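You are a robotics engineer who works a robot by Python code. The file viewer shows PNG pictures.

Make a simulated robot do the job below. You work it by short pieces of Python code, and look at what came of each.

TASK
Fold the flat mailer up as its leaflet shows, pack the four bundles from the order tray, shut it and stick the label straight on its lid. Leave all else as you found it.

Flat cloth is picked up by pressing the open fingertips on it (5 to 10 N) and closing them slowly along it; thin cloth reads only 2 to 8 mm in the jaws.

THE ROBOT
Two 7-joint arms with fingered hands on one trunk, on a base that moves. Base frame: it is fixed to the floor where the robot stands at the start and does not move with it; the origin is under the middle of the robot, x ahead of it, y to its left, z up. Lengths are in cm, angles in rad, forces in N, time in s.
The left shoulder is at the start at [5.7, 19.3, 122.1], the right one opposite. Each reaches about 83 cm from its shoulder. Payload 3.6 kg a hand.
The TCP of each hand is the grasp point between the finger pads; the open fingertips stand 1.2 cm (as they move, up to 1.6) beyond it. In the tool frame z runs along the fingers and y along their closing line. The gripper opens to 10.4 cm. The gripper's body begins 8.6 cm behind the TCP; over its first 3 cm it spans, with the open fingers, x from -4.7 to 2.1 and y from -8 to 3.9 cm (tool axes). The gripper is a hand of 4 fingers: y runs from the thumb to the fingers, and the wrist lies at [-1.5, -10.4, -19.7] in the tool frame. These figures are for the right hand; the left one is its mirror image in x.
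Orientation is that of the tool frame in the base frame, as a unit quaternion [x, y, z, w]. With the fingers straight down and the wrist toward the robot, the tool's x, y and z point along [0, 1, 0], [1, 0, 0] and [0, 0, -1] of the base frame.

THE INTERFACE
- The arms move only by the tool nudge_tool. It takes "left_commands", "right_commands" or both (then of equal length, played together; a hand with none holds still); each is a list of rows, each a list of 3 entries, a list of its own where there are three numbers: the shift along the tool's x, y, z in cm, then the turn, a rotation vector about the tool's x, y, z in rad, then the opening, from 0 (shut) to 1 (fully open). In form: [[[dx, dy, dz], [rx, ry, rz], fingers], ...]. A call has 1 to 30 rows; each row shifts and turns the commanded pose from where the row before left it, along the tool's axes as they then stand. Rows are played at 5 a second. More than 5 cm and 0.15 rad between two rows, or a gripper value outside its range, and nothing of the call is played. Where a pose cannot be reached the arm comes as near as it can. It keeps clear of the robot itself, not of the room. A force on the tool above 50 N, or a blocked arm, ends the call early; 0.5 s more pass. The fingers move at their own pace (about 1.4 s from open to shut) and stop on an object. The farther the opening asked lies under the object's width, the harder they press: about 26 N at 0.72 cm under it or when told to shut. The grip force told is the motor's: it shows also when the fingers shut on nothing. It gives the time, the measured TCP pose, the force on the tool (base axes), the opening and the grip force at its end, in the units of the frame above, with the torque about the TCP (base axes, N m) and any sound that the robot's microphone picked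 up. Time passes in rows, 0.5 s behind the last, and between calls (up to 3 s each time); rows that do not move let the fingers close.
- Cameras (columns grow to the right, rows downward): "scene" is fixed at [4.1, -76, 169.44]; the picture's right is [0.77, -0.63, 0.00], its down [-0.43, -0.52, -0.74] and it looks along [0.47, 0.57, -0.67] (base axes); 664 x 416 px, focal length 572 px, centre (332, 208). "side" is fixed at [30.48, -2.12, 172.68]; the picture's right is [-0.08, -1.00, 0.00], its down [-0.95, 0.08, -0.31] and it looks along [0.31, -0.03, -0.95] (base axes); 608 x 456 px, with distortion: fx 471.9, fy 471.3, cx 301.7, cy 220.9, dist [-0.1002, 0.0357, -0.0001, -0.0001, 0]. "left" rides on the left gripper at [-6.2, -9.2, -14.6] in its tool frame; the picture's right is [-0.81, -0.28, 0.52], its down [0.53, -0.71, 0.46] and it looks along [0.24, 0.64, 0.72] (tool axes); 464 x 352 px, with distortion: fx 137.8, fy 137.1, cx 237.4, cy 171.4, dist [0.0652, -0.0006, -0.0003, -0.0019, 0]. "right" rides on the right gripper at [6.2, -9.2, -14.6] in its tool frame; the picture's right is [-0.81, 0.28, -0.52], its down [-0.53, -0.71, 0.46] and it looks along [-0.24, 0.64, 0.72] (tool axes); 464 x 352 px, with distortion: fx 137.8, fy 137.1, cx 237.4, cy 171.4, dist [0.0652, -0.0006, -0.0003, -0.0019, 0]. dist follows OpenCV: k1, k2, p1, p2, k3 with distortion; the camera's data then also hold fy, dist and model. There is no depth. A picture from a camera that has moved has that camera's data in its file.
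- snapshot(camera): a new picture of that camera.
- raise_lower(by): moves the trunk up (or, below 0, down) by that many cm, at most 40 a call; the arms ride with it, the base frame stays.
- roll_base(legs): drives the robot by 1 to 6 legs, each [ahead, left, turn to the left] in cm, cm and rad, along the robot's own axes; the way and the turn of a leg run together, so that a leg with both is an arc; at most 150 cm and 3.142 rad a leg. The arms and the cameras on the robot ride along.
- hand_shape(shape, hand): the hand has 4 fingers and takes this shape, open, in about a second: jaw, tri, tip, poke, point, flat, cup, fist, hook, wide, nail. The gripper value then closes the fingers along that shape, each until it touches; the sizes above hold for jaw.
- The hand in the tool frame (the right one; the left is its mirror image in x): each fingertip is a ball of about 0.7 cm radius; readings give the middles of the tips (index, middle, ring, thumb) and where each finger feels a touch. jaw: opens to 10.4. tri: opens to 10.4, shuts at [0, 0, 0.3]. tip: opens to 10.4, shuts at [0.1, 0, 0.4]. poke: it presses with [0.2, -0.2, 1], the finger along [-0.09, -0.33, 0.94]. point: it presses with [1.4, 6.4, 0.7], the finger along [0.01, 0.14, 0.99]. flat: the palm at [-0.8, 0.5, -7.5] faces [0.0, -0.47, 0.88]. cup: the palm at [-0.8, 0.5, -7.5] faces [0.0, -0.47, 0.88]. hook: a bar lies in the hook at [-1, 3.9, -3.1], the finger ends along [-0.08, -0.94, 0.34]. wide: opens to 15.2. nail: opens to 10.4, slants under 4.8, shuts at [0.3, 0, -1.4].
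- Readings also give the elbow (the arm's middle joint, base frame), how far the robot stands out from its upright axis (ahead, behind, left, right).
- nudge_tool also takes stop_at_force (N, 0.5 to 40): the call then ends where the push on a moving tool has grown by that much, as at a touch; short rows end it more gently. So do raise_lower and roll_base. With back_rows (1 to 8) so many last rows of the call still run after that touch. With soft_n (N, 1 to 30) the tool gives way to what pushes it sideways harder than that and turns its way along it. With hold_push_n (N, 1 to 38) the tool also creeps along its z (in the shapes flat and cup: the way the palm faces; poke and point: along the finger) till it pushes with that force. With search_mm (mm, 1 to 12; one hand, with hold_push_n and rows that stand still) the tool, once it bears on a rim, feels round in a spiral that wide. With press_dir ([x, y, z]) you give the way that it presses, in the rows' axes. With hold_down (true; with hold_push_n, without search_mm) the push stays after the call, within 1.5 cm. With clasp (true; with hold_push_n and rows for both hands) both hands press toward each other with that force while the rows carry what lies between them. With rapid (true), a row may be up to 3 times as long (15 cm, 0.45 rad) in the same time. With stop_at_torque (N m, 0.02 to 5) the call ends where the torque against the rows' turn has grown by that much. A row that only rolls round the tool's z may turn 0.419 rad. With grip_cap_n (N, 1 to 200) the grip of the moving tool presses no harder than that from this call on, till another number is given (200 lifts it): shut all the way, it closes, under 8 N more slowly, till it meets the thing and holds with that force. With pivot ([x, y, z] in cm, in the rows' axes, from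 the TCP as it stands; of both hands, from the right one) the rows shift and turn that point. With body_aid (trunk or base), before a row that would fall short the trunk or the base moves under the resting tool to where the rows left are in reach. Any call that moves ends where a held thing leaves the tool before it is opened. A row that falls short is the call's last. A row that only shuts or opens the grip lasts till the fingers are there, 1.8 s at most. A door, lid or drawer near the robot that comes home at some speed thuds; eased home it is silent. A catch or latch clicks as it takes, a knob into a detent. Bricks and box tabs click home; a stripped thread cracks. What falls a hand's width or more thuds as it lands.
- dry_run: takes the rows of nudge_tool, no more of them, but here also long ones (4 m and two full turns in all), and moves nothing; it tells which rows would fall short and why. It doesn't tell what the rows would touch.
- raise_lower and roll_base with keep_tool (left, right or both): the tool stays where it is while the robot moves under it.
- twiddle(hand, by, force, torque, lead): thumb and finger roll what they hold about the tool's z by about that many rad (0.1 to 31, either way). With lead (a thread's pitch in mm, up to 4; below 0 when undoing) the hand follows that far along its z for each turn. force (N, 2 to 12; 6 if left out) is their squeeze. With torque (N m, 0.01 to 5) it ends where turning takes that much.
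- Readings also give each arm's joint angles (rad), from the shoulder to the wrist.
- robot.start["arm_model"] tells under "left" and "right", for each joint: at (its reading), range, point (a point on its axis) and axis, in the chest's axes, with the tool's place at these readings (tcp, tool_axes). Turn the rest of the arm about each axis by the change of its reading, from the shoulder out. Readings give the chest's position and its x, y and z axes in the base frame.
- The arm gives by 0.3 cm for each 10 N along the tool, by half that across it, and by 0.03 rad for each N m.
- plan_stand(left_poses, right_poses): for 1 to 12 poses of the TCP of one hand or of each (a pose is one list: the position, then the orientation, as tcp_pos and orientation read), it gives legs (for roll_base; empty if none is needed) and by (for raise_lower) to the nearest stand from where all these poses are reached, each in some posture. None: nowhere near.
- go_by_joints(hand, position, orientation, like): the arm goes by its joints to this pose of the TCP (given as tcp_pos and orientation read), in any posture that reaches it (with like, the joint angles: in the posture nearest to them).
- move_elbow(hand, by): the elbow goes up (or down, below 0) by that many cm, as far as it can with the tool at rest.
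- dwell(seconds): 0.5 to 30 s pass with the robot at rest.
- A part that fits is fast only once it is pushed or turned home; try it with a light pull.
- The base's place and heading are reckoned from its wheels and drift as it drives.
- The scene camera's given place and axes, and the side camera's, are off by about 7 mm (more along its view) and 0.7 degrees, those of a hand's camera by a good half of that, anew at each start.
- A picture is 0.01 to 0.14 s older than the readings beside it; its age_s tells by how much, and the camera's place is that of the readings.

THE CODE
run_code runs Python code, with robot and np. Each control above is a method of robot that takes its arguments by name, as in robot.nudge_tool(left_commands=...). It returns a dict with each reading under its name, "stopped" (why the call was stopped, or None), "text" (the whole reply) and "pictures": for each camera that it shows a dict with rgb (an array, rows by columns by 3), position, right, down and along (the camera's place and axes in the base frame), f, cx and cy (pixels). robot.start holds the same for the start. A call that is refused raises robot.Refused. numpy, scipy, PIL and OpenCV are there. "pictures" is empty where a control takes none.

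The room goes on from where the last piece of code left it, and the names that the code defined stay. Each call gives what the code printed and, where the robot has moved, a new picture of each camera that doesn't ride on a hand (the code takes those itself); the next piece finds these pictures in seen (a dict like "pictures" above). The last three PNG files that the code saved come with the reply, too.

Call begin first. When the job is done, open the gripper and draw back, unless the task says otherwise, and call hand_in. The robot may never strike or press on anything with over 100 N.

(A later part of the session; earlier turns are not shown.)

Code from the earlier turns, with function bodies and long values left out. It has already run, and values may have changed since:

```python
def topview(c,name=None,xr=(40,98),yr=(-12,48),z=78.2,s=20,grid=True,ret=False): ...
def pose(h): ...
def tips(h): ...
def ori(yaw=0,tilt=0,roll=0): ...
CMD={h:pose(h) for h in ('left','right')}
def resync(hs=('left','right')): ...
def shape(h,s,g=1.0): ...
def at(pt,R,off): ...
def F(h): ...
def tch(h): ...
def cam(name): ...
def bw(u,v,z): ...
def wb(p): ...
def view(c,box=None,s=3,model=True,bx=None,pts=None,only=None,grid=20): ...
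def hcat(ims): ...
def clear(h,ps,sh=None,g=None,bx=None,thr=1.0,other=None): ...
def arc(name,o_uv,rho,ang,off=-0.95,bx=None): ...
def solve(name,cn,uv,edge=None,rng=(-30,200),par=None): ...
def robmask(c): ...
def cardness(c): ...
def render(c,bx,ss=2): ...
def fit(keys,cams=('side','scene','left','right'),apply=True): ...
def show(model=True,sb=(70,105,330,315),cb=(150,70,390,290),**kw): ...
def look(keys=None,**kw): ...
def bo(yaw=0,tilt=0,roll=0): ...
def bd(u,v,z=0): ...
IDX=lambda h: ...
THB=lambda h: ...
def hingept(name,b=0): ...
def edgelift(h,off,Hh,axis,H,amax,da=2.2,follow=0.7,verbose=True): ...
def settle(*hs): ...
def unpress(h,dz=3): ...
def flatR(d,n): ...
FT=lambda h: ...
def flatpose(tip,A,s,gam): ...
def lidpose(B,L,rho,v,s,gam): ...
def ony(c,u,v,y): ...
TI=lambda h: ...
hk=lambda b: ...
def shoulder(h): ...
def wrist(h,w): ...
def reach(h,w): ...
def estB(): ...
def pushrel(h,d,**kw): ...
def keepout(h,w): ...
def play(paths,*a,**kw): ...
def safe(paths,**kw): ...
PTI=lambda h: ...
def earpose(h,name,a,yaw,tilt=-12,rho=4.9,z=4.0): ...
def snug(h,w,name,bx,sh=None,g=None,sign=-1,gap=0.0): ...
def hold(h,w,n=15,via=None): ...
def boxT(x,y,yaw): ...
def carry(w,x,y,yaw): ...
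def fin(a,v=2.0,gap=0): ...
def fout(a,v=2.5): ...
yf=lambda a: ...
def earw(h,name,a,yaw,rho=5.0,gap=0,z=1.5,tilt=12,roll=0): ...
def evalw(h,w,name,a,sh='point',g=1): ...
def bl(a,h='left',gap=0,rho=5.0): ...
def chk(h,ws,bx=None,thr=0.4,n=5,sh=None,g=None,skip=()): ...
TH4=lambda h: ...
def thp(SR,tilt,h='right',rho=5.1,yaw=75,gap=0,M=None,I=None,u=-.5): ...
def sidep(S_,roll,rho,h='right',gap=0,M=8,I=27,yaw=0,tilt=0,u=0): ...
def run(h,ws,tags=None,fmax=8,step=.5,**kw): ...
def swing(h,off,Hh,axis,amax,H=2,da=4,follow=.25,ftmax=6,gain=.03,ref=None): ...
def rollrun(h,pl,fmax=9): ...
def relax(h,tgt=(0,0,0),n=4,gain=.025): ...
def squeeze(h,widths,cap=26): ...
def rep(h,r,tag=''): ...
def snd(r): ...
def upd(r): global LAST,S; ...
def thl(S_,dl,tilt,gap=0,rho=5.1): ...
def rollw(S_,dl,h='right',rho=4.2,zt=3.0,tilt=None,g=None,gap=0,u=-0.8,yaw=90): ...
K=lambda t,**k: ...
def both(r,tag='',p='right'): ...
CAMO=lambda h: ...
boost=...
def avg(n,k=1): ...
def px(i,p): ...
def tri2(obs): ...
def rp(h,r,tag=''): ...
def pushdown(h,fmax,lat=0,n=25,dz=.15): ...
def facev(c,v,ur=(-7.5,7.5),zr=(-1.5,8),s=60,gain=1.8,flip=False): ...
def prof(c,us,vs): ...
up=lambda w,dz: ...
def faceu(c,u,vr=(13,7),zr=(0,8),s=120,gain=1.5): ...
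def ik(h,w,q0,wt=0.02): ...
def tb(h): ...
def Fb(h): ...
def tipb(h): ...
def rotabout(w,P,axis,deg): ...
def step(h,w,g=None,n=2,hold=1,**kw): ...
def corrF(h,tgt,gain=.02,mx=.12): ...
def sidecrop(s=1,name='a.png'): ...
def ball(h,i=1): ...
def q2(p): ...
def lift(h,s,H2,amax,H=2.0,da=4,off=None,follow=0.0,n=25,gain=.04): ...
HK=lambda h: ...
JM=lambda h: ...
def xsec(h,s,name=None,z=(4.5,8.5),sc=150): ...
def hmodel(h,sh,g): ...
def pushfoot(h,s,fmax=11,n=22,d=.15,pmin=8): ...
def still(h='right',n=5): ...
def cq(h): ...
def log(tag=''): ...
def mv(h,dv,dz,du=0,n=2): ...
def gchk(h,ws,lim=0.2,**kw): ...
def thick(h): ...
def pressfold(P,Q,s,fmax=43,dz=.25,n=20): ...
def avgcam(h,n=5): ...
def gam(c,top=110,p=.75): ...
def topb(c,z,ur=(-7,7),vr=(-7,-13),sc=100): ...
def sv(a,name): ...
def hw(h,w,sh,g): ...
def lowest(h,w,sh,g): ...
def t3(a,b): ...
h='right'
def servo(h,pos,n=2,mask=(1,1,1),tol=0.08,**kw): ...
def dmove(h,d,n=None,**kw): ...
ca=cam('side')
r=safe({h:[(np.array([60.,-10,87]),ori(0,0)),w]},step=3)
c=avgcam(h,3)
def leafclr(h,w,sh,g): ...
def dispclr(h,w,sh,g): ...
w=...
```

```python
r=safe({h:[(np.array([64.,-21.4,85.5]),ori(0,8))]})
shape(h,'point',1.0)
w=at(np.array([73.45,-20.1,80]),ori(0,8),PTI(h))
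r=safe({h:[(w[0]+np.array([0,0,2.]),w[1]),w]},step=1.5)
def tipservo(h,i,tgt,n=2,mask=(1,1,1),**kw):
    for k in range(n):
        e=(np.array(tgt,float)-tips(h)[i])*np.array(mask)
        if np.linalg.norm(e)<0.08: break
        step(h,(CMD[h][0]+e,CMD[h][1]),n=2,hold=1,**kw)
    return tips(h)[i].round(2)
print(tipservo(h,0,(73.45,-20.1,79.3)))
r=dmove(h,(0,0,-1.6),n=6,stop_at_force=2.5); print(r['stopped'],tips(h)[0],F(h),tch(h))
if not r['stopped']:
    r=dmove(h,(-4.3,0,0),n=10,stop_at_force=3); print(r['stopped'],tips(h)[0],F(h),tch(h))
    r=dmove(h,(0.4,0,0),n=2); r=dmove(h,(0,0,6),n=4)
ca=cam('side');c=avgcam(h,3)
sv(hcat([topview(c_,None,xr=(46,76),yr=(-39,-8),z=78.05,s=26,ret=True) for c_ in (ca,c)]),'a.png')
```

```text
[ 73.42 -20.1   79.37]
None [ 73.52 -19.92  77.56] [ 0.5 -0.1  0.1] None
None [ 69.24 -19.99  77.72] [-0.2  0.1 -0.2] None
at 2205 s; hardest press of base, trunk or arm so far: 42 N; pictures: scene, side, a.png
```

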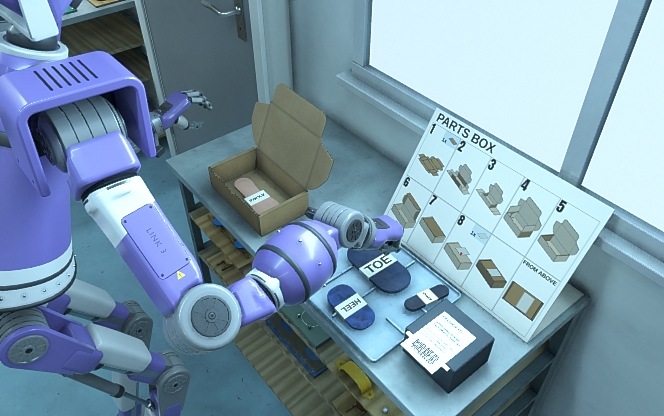

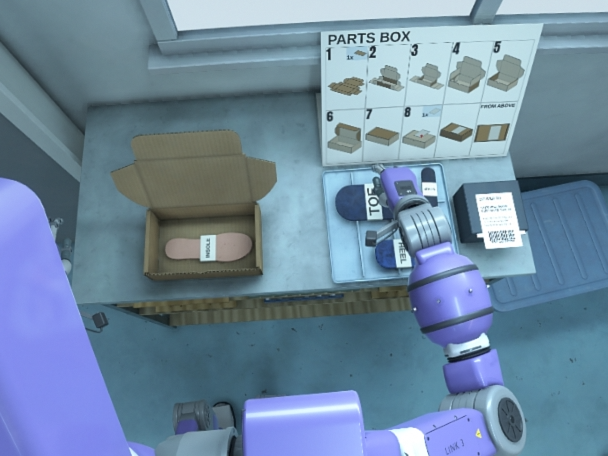

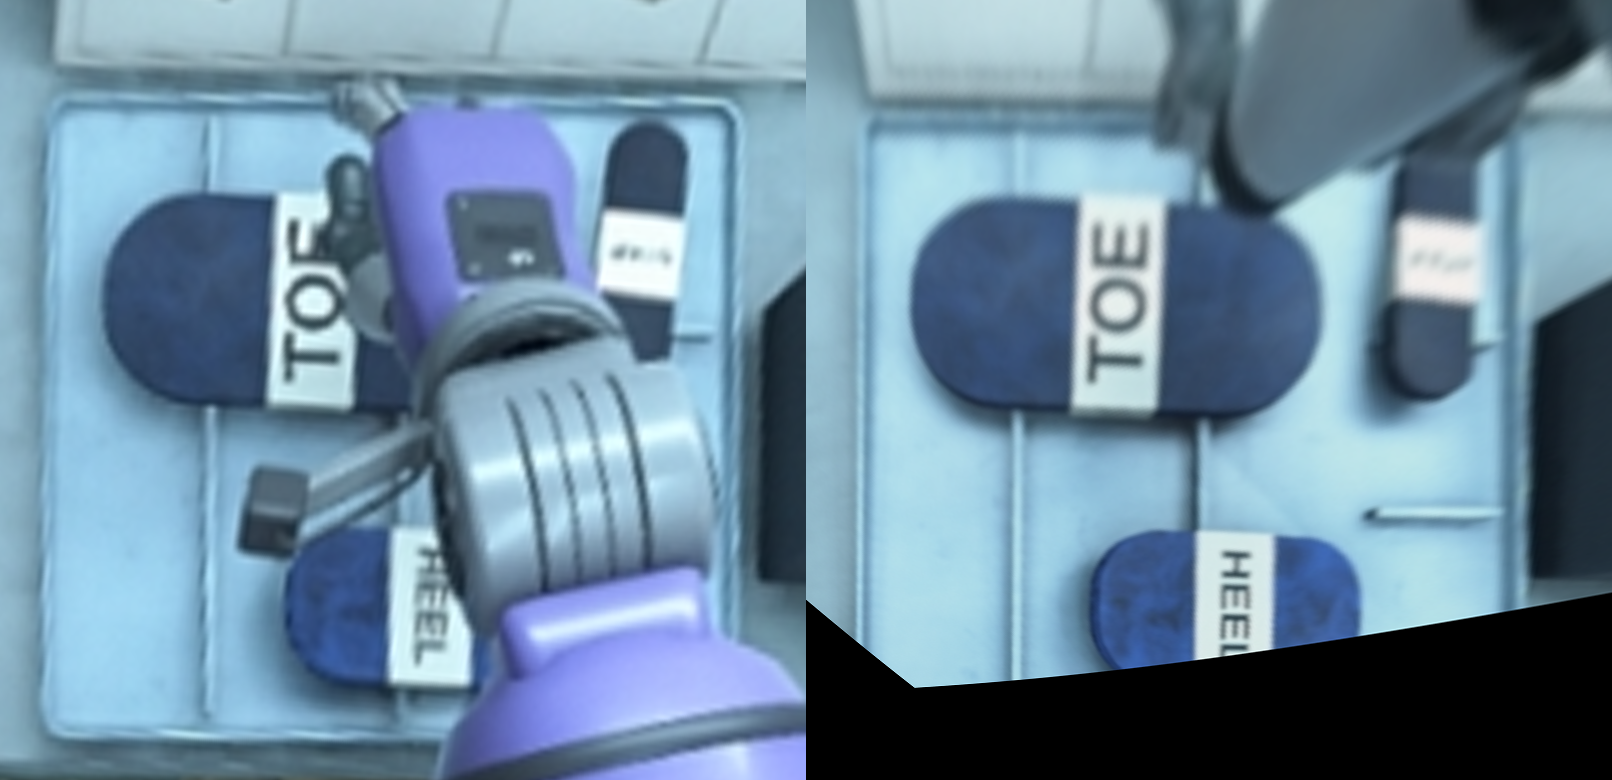

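```python
r=dmove(h,(-1,0,1.5),n=2)
shape(h,'jaw',0.92)
def pick(h,x,y,yaw,g,z=77.8,cap=9,roll=0):
    R=ori(yaw,0,roll)
    r=safe({h:[(np.array([x,y,z+4.5]),R)]},step=2.5)
    r=step(h,(np.array([x,y,z+1.8]),R),g=g,n=3,hold=2)
    print(servo(h,(x,y,z+1.8)))
    r=dmove(h,(0,0,-1.8),n=6,stop_at_force=3); print(r['stopped'],pose(h)[0],F(h),tch(h)); print(np.round(tips(h),2))
    if r['stopped'] and pose(h)[0][2]>z+0.35: return False
    r=step(h,CMD[h],g=0.0,n=5,hold=2,grip_cap_n=cap)
    print(r[h+'_gripper_width'],r[h+'_grasp_force'],tch(h),F(h),pose(h)[0])
    r=dmove(h,(0,0,2.5),n=5); print(r['stopped'],r[h+'_gripper_width'],r[h+'_grasp_force'],tch(h),F(h))
    return True
pick(h,64.4,-19.5,-2,0.92)
c=avgcam(h,3)
sv(view(c,(120,90,340,290),5,model=False),'a.png')
for u in (-1,-0.7,-0.4):
    for g in (0.76,0.85):
        w=(bw(u,0.5,2.5),bo(0,0)); print(u,g,clear(h,w,'jaw',g))
```

```text
[ 64.39 -19.7   79.7 ]
None [ 64.49 -19.57  77.76] [-0.6 -0.6  0.6] None
[[ 69.54 -19.13  77.26]
 [ 69.92 -20.82  77.36]
 [ 69.9  -22.46  77.66]
 [ 58.91 -19.38  77.42]]
8.12 8.8 [[68.66, -19.15, 78.04], [68.53, -20.78, 77.35], [68.47, -22.44, 77.79], [60.66, -19.36, 77.46]] [ 0.8 -0.2  0.1] [ 64.47 -19.57  77.78]
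None 8.12 9.2 [[68.63, -18.97, 80.42], [68.38, -20.65, 79.89], [68.25, -22.29, 80.28], [60.55, -19.32, 80.1]] [-0.5  0.5  0.4]
-1 0.76 {'F-thumb': 0.1, 'B-mid': 1.0, 'B-index': 1.0, 'Lid-mid': 1.0, 'Lid-index': 1.0}
-1 0.85 {'F-thumb': -0.3, 'B-mid': 0.8, 'B-index': 0.8, 'Lid-mid': 0.9, 'Lid-index': 1.0}
-0.7 0.76 {'F-thumb': 0.4, 'B-mid': 0.7, 'B-index': 0.7, 'Lid-mid': 0.7, 'Lid-index': 0.7}
-0.7 0.85 {'F-thumb': -0.0, 'B-mid': 0.5, 'B-index': 0.5, 'Lid-mid': 0.6, 'Lid-index': 0.7}
-0.4 0.76 {'F-thumb': 0.7, 'B-mid': 0.4, 'B-index': 0.4, 'Lid-mid': 0.4, 'Lid-index': 0.4}
-0.4 0.85 {'F-thumb': 0.3, 'B-mid': 0.2, 'B-index': 0.2, 'Lid-mid': 0.4, 'Lid-index': 0.4}
at 2216 s; hardest press of base, trunk or arm so far: 42 N; pictures: scene, side, a.png
```

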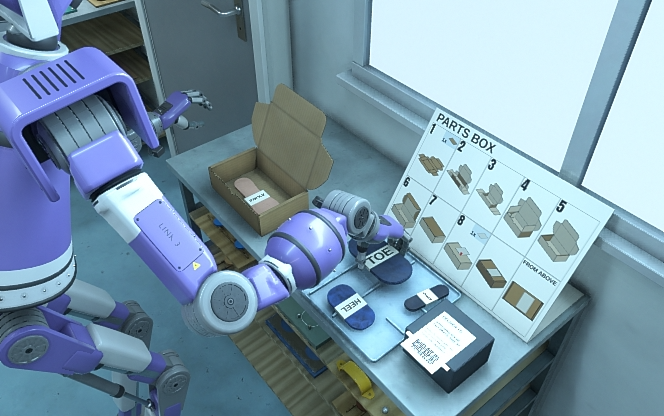

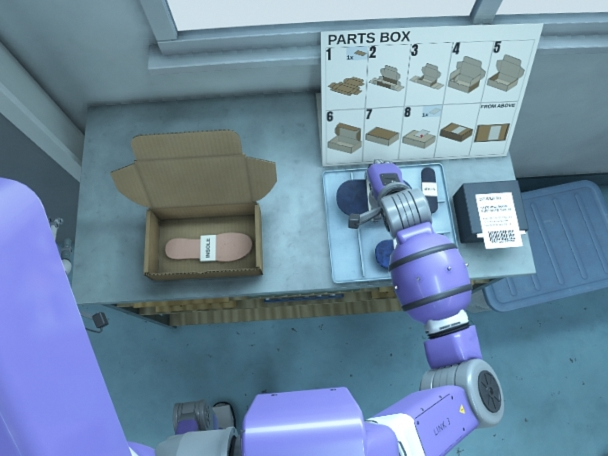

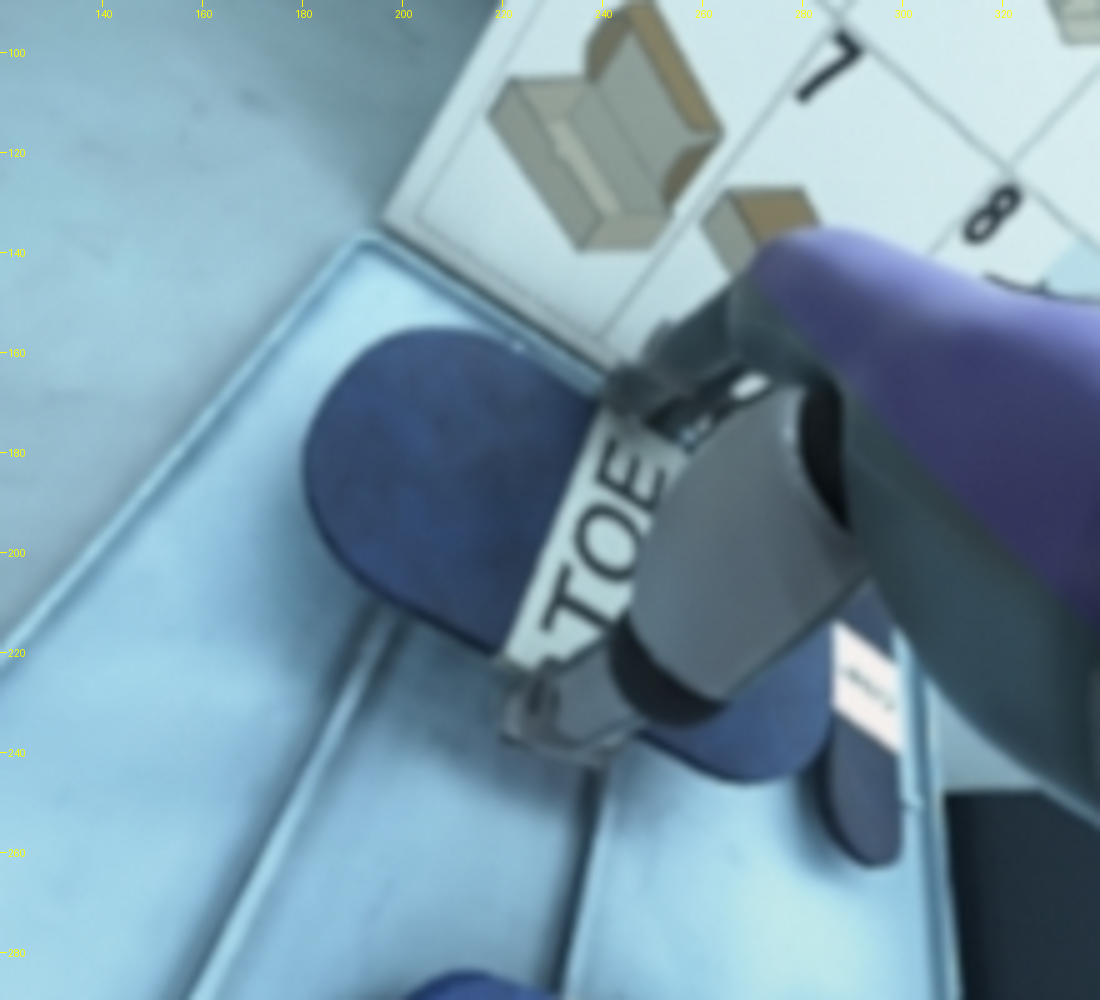

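```python
def overbox(h,u,v,yaw=0,z=8.5):
    p,R=CMD[h]
    w1=(np.array([p[0]-1,p[1],87.]),R); w2=(bw(u,v,11),bo(yaw,0)); w3=(bw(u,v,z),bo(yaw,0))
    print(chk(h,[w1,w2,w3],g=0.7))
    r=safe({h:[w1]},step=1.5)
    r=safe({h:[w2,w3]},step=2.0)
    servo(h,w3[0])
    print(r[h+'_gripper_width'],wb(pose(h)[0]).round(2),tb(h))
overbox(h,-0.4,0.4)
sv(hcat([topb(c_,8.8,ur=(-8,8),vr=(13,-13),sc=40) for c_ in (cam('side'),avgcam(h,3))]),'a.png')
```

```text
{}
8.06 [-0.33  0.48  8.48] [[3.82, 1.18, 8.66], [3.86, -0.47, 8.1], [3.8, -2.2, 8.51], [-4.11, 0.43, 8.23]]
at 2223 s; hardest press of base, trunk or arm so far: 42 N; pictures: scene, side, a.png
```

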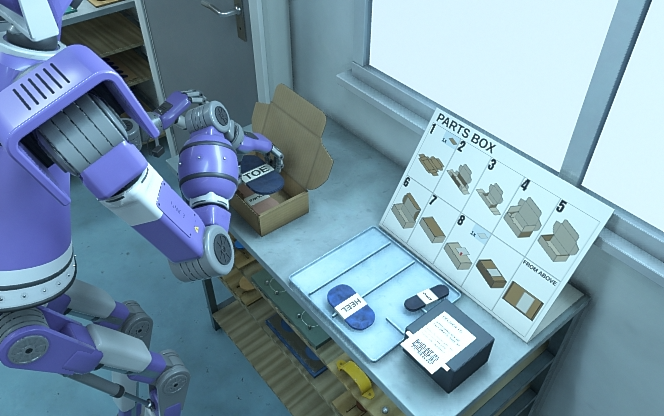

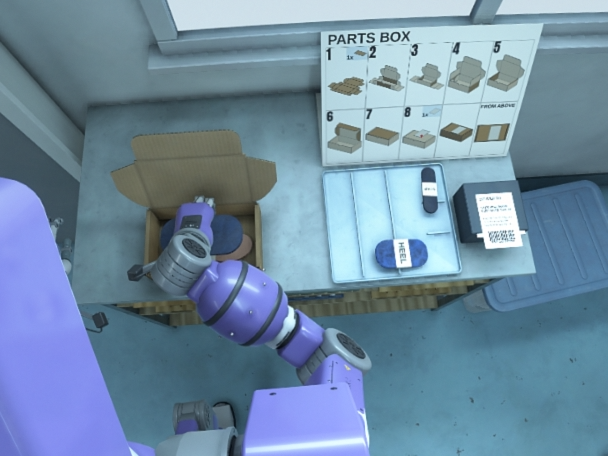

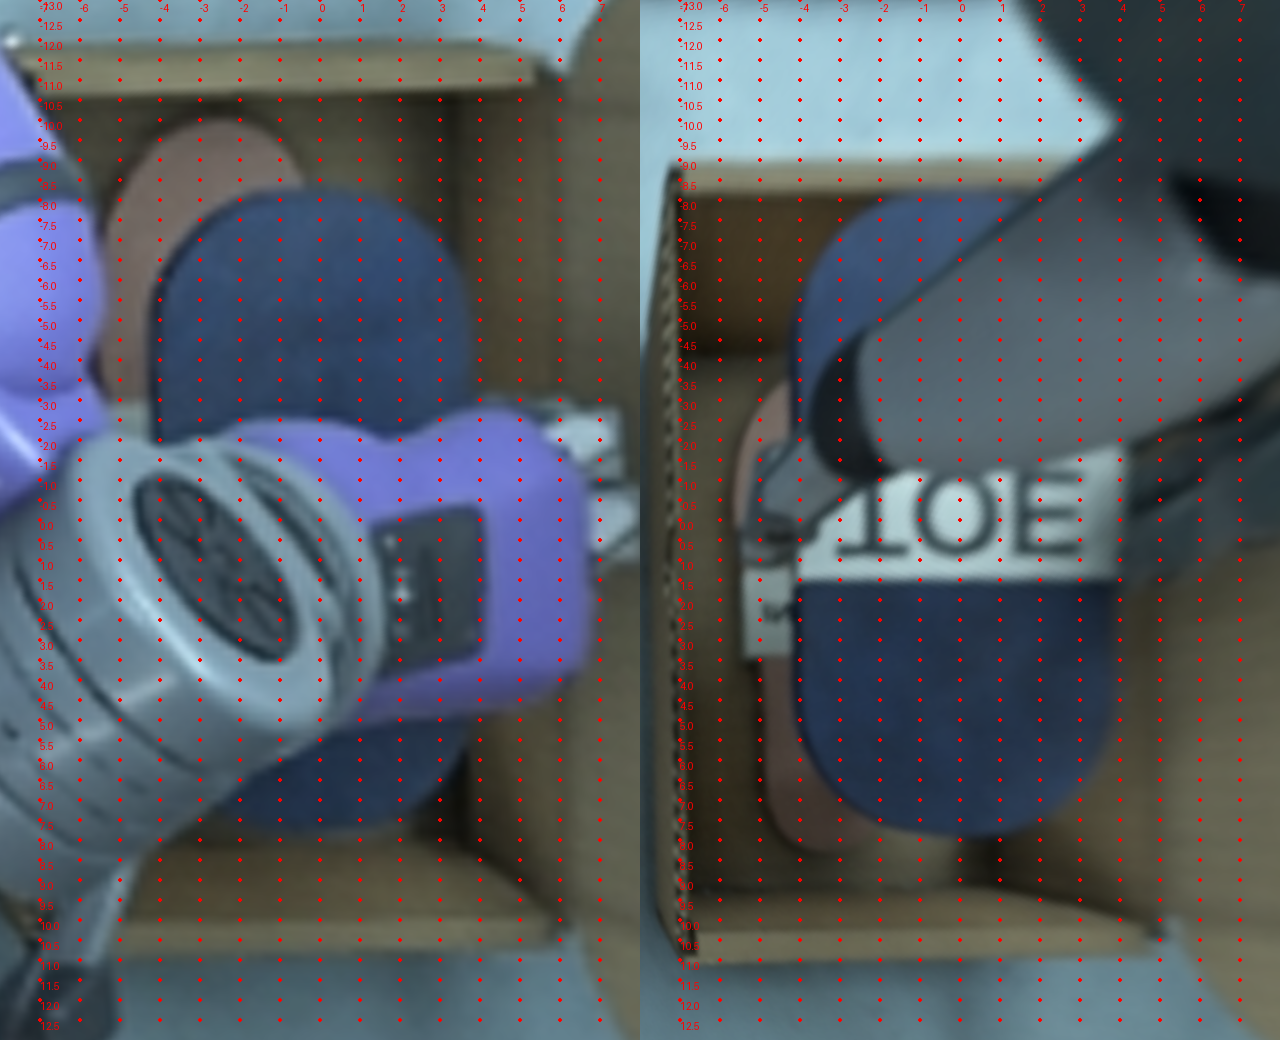

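```python
def setdown(h,u,v,zexp,gopen):
    z=wb(pose(h)[0])[2]
    r=dmove(h,(0,0,zexp+1.2-z),n=7,stop_at_force=3.5); print(r['stopped'],wb(pose(h)[0]).round(2),Fb(h))
    if r['stopped']: return False
    servo(h,bw(u,v,0),mask=(1,1,0),n=1)
    r=dmove(h,(0,0,-1.6),n=8,stop_at_force=2.5); print(bool(r['stopped']),wb(pose(h)[0]).round(2),Fb(h),tipb(h))
    if not r['stopped']: return False
    r=step(h,(CMD[h][0]+np.array([0,0,0.1]),CMD[h][1]),g=gopen,n=4,hold=2); print(tch(h),Fb(h))
    r=dmove(h,(0,0,3),n=4,stop_at_force=4); print(r['stopped'],tch(h))
    r=dmove(h,(0,0,11-wb(pose(h)[0])[2]),n=4,stop_at_force=4); print(r['stopped'],tch(h))
    return True
ok=setdown(h,-0.45,0.5,2.45,0.87)
if ok:
    w=(np.array([62.,-24,87]),ori(20,0))
    r=safe({h:[(np.array([60.,-10,87]),ori(0,0)),w]},step=3)
    sv(topb(cam('side'),2.6,ur=(-8,8),vr=(13,-13),sc=40),'b.png')
    for yaw in (84.5,):
        w=(np.array([65.7,-32.6,77.6]),ori(yaw,0)); print(dispclr(h,w,'jaw',0.42),leafclr(h,w,'jaw',0.42),reach(h,w),wrist(h,w))
```

```text
None [-0.37  0.37  3.58] [-0.1  0.5  0.3]
False [-0.5   0.55  1.97] [ 0.4 -0.9 -0.3] [[4.37, 1.04, 1.48], [4.07, -0.51, 1.56], [4.11, -2.1, 1.93], [-4.87, 0.49, 1.64]]
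at 2228 s; hardest press of base, trunk or arm so far: 42 N; pictures: scene, side
```

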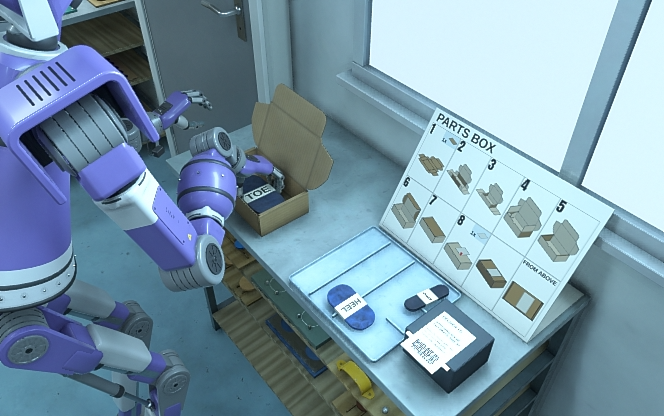

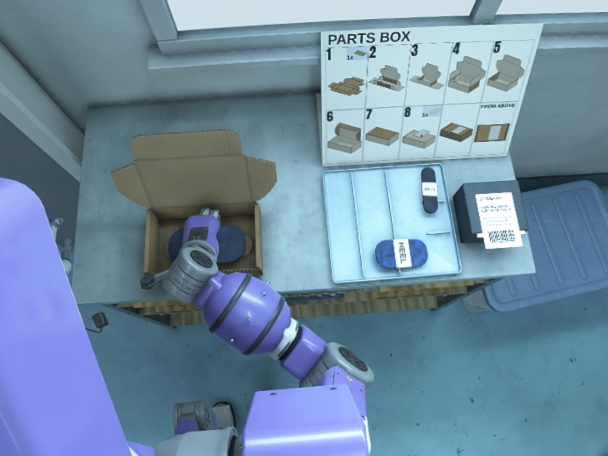

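```python
r=dmove(h,(0,0,-0.8),n=6,stop_at_force=2.5); print(bool(r['stopped']),wb(pose(h)[0]).round(2),Fb(h),tipb(h),tb(h))
c=avgcam(h,3)
sv(view(boost(c,1.5) if isinstance(boost(c,1.5),dict) else c,(120,90,340,290),5,model=False),'a.png')
```

```text
STOP stopped in row 5 (right hand): the force on the tool changed by as much as was asked; the commanded pose now lies on the row's line, as far along as the tool got
True [-0.48  0.6   1.59] [-1.  -0.4  1.2] [[4.39, 1.09, 1.11], [4.09, -0.46, 1.19], [4.13, -2.05, 1.56], [-4.85, 0.54, 1.25]] [None, [3.66, -0.42, 1.21], [3.63, -2.12, 1.58], [-4.27, 0.6, 1.29]]
at 2230 s; hardest press of base, trunk or arm so far: 42 N; pictures: scene, side, a.png
```

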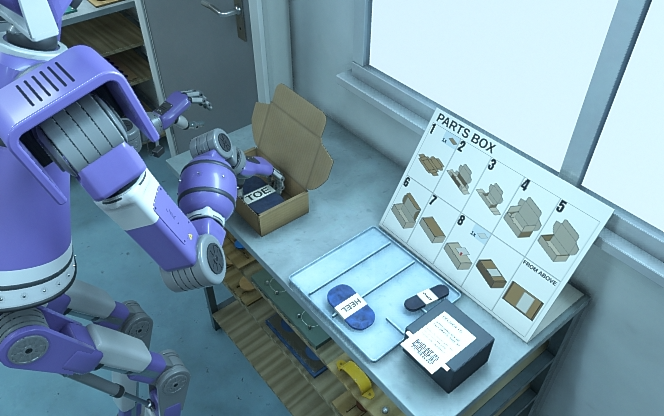

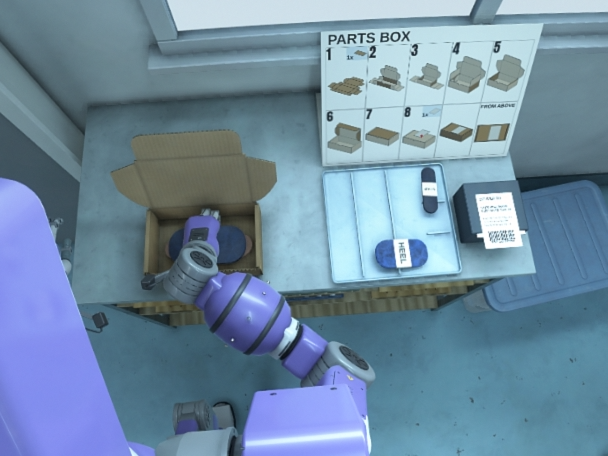

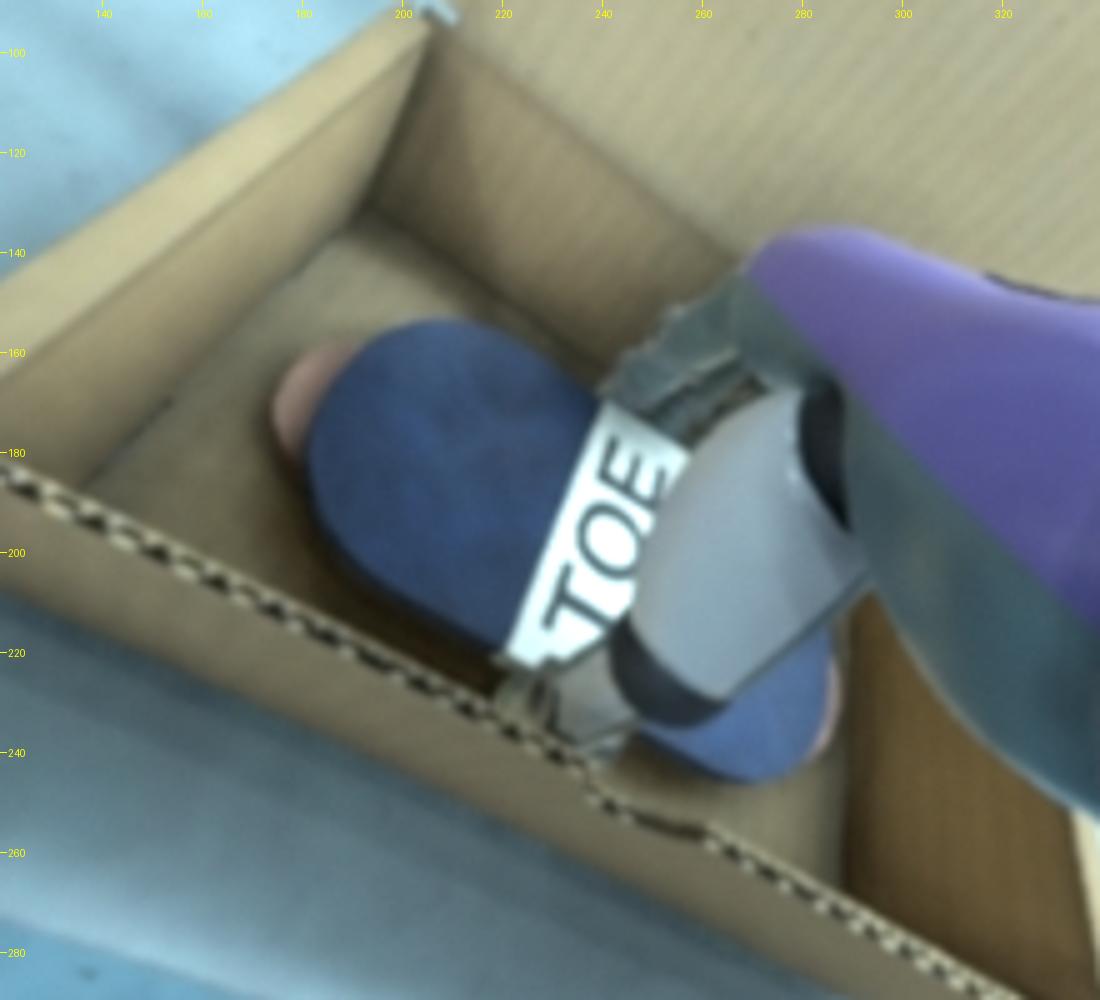

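```python
def letgo(h,gopen):
    r=step(h,(CMD[h][0]+np.array([0,0,0.1]),CMD[h][1]),g=gopen,n=4,hold=2); print(tch(h),Fb(h))
    r=dmove(h,(0,0,3),n=4,stop_at_force=4); print(r['stopped'],tch(h))
    r=dmove(h,(0,0,11-wb(pose(h)[0])[2]),n=4,stop_at_force=4); print(r['stopped'],tch(h))
letgo(h,0.87)
w=(np.array([62.,-24,87]),ori(20,0))
r=safe({h:[(np.array([60.,-10,87]),ori(0,0)),w]},step=3)
sv(topb(cam('side'),1.85,ur=(-8,8),vr=(13,-13),sc=40),'b.png')
for yaw in (84.5,):
    for t in (0,-5):
        w=(np.array([65.3,-32.6,77.6]),ori(yaw,t)); print(dispclr(h,w,'jaw',0.42),leafclr(h,w,'jaw',0.42),reach(h,w),wrist(h,w))
c4=avgcam(h,4)
sv(view(c4,None,3,model=False),'a.png')
```

```text
None [0.1 0.4 0. ]
None None
None None
(np.float64(-0.1), 'thumb') (np.float64(4.89), 'mid') 66.3 [ 65.8 -43.1  97.3]
(np.float64(0.37), 'thumb') (np.float64(4.77), 'mid') 65.0 [ 65.96 -41.35  98.13]
at 2240 s; hardest press of base, trunk or arm so far: 42 N; pictures: scene, side, b.png, a.png
```

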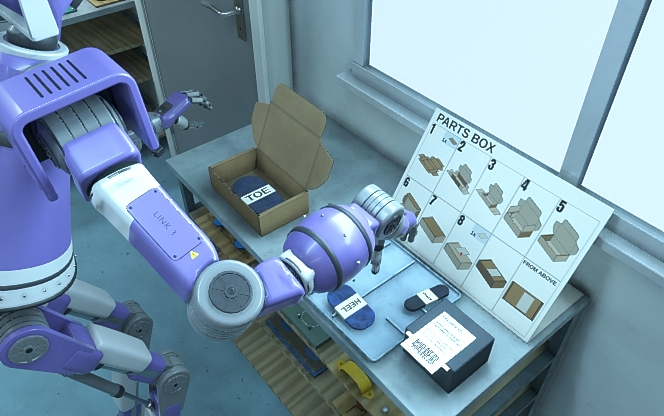

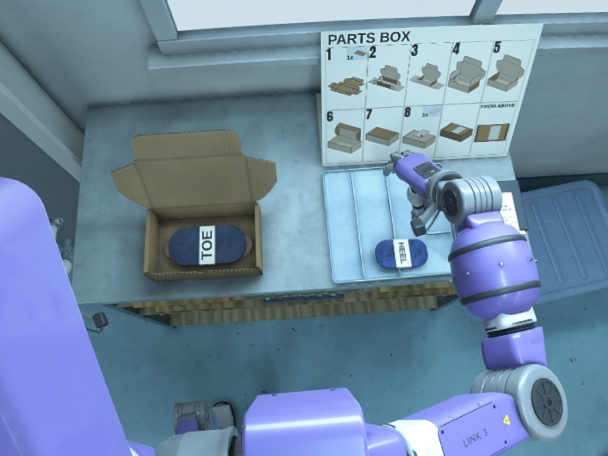

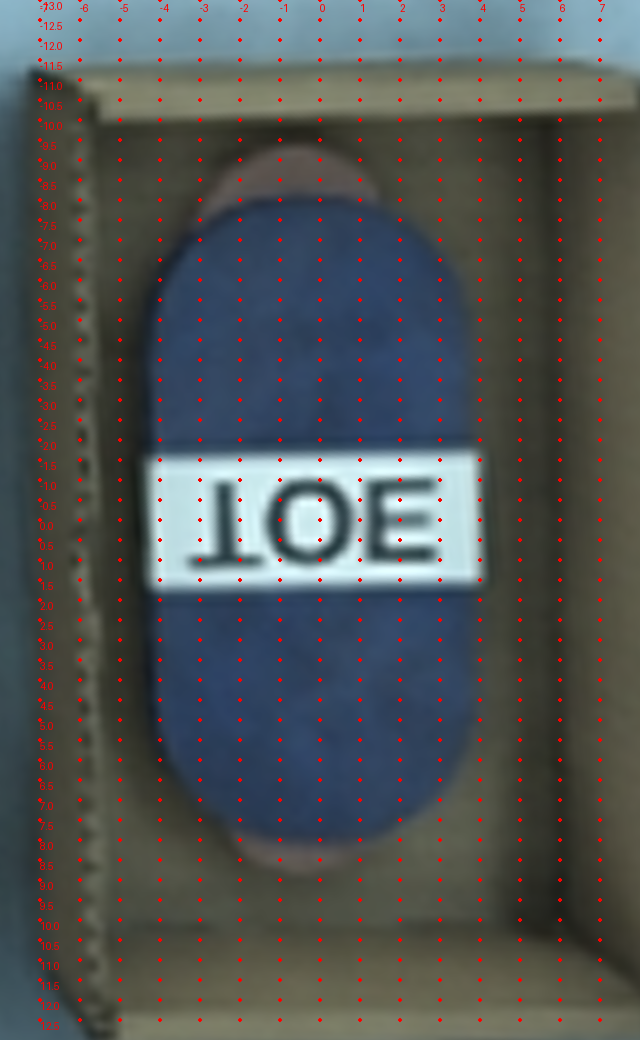

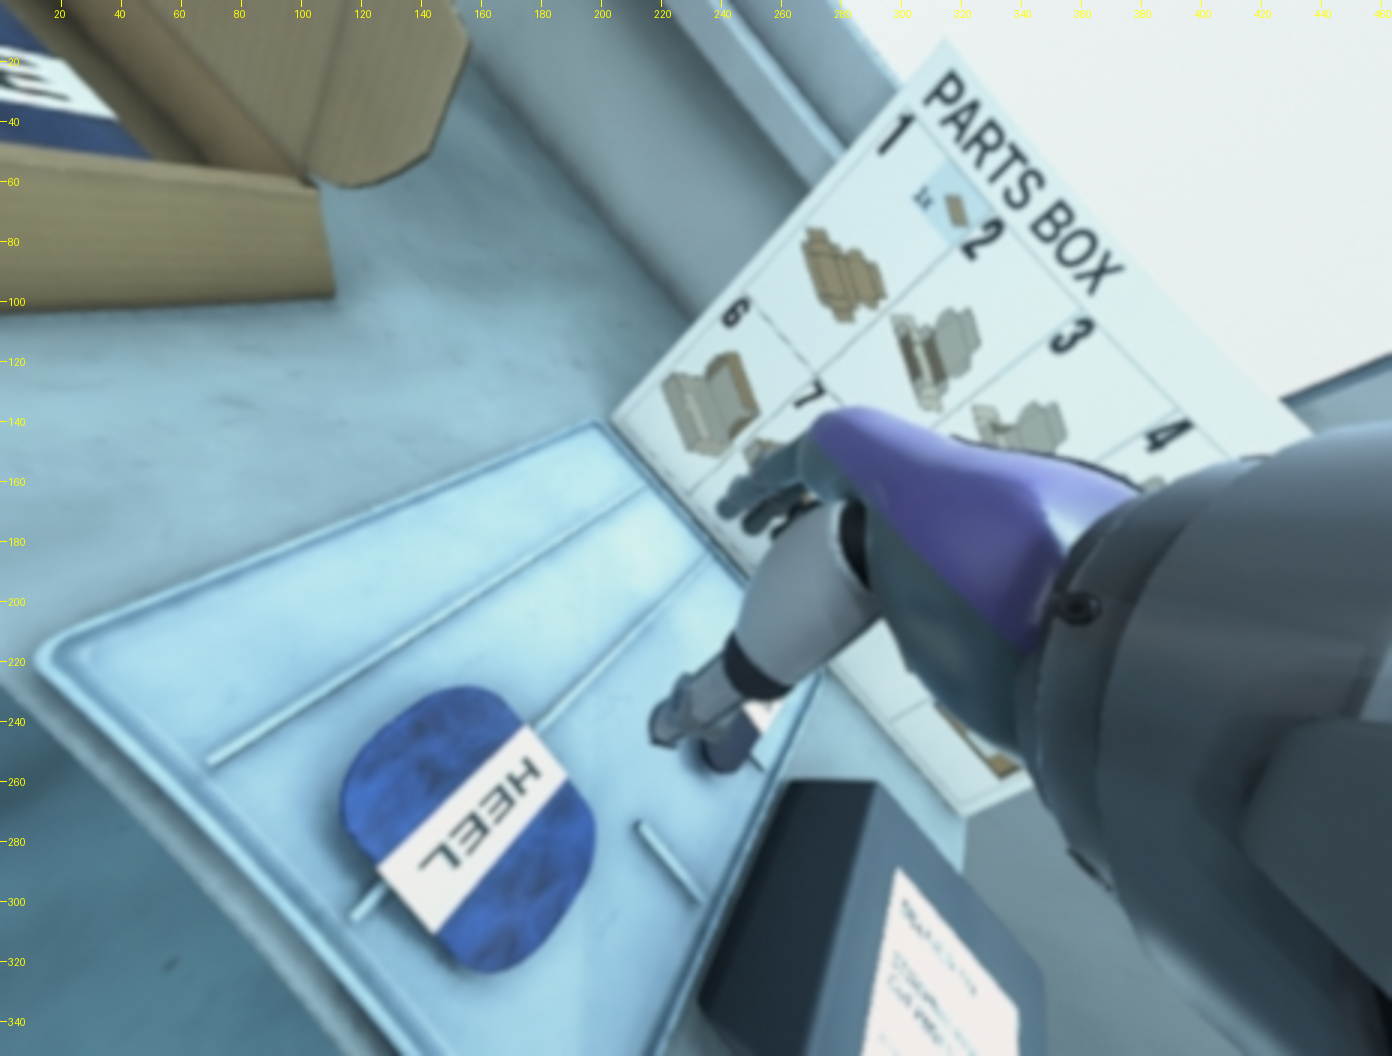

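```python
print(ori(0,0,6).apply([1,0,0]))
rl=6 if ori(0,0,6).apply([1,0,0])[2]>0 else -6
r=step(h,CMD[h],g=0.63,n=3)
w=(np.array([52.85,-25.1,77.65]),ori(-1,0,rl)); print(dispclr(h,w,'jaw',0.63),reach(h,w))
ok=pick(h,52.85,-25.1,-1,0.63,z=77.7,roll=rl)
c=avgcam(h,3)
sv(view(c,(120,90,340,290),5,model=False),'a.png')
```

```text
[0.   0.99 0.1 ]
(np.float64(7.04), 'mid') 42.7
[ 52.83 -24.95  79.52]
None [ 52.84 -25.    77.68] [-0.2 -0.2  1.8] [None, [56.74, -26.45, 76.3], None, None]
[[ 56.87 -24.41  77.39]
 [ 56.72 -26.07  77.15]
 [ 56.89 -27.87  77.41]
 [ 48.87 -24.93  77.42]]
5.22 8.5 [[55.56, -24.4, 77.42], [55.75, -26.23, 76.73], [55.45, -27.68, 77.41], [49.7, -24.89, 77.31]] [-0.1  1.3  2.6] [ 52.83 -24.98  77.68]
None 5.18 8.9 [[55.51, -24.53, 79.91], [55.49, -26.24, 79.75], [55.33, -27.89, 79.93], [49.74, -25.03, 79.91]] [-0.1 -0.1  0.4]
at 2251 s; hardest press of base, trunk or arm so far: 42 N; pictures: scene, side, a.png
```

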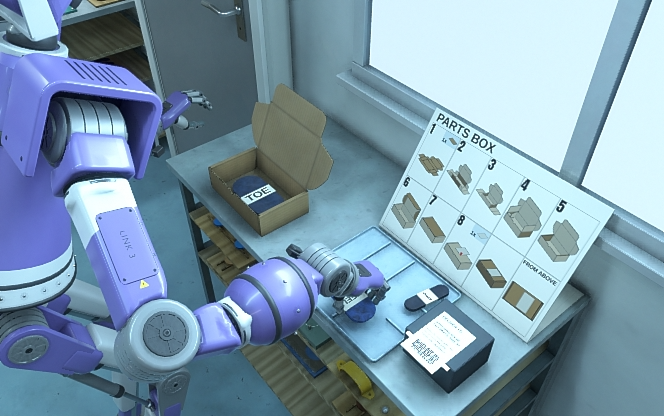

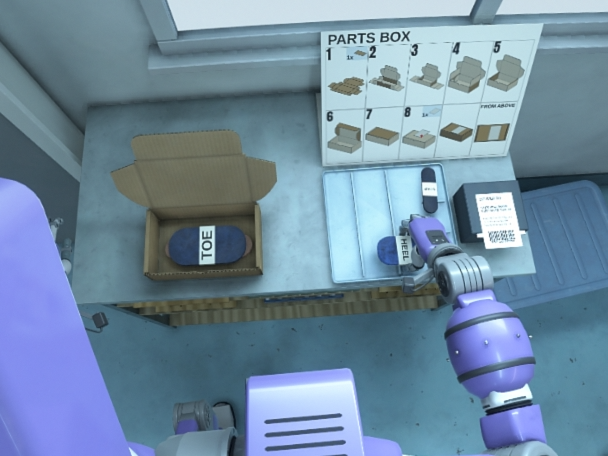

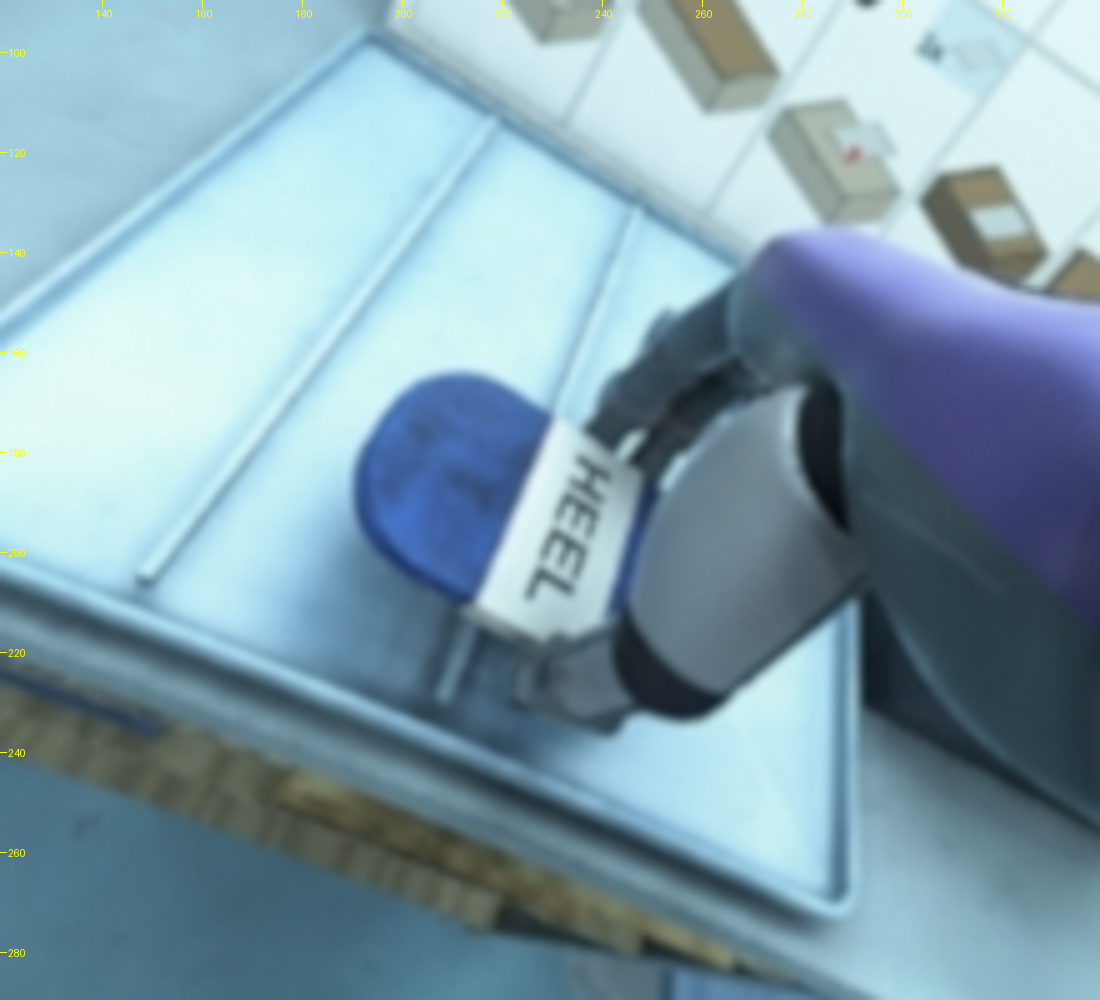

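```python
overbox(h,0.0,-0.6)
ok=setdown(h,0.0,-0.6,2.8,0.62)
print(ok)
if ok:
    r=safe({h:[(np.array([60.,-8,87]),ori(0,0))]},step=3)
    sv(topb(cam('side'),2.7,ur=(-8,8),vr=(13,-13),sc=40),'b.png')
print(robot.plan_stand(right_poses=[list([65.3,-32.6,77.6])+list(ori(84.5,-5).as_quat())]))
```

```text
{}
5.21 [ 0.13 -0.7   8.51] [[2.88, -0.08, 8.13], [2.85, -1.66, 8.13], [2.75, -3.35, 8.45], [-2.98, -0.71, 8.3]]
None [-0.04 -0.81  4.06] [-0.7 -0.  -0.2]
STOP stopped in row 7 (right hand): the force on the tool changed by as much as was asked; the commanded pose now lies on the row's line, as far along as the tool got
True [ 0.12 -0.49  3.2 ] [ 0.6 -0.4  0. ] [[3.26, -0.01, 2.77], [3.31, -1.4, 2.83], [3.25, -3.24, 3.06], [-3.47, -0.54, 2.95]]
None [-0.4 -0.  -0.9]
None None
None None
True
{'stopped': None, 'text': 'legs: [[0.0, -15.0, 0.0]]\nby: -30.0', 'legs': [[0.0, -15.0, 0.0]], 'by': -30.0, 'pictures': {}}
at 2271 s; hardest press of base, trunk or arm so far: 42 N; pictures: scene, side, b.png
```

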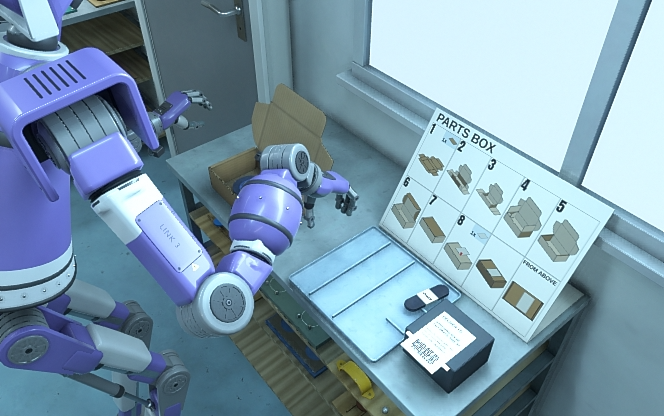

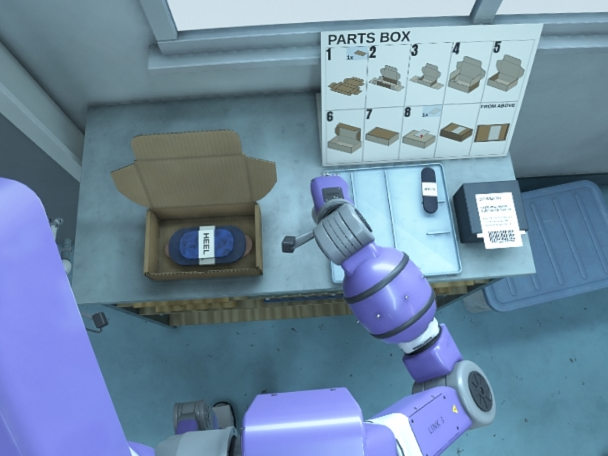

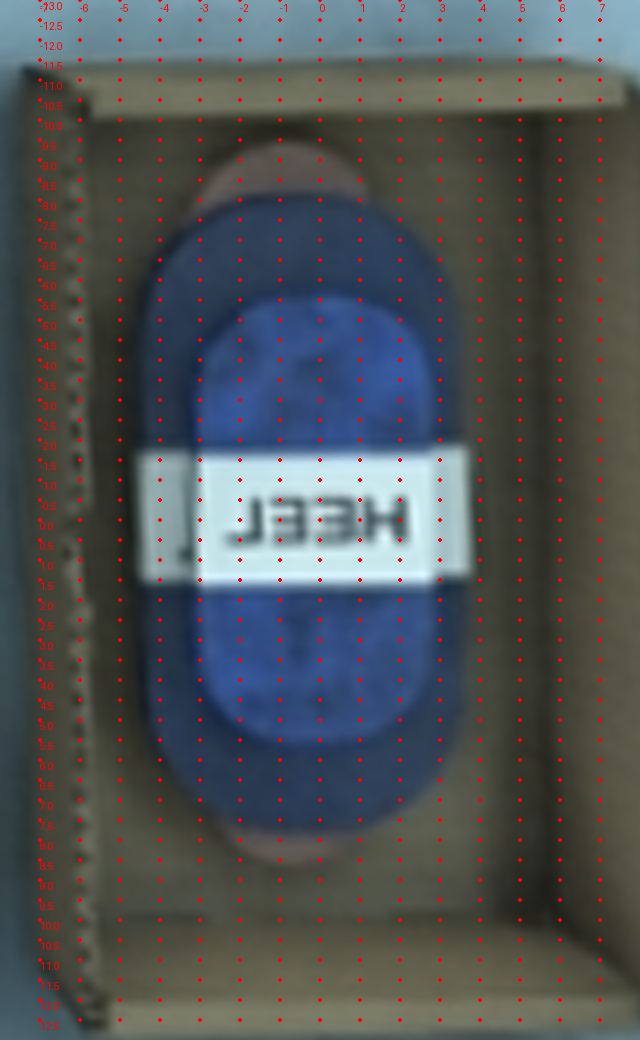

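```python
r=robot.roll_base(legs=[[0,-20,0]],keep_tool='left'); upd(r); resync()
print(r['stopped']); print([l for l in r['text'].split('\n') if any(k in l for k in ('robot x','chest pos','tcp_pos','hardest'))])
for t in (0,-5):
    w=(np.array([65.3,-32.6,77.6]),ori(84.5,t)); print(reach(h,w))
c=avgcam(h,4)
sv(hcat([topview(c_,None,xr=(46,76),yr=(-45,-14),z=77.6,s=26,ret=True) for c_ in (cam('side'),c)]),'a.png')
```

```text
None
['left_tcp_pos: [60.31, 42.66, 86.14]', 'right_tcp_pos: [59.62, -28.03, 86.89]', 'robot x, y, heading: [13.96, -3.06, -0.005]', 'chest position: [18.01, -2.92, 123.08]', 'hardest press of base, trunk or arm so far: 42 N']
56.4
55.5
at 2276 s; hardest press of base, trunk or arm so far: 42 N; pictures: scene, side, a.png
```

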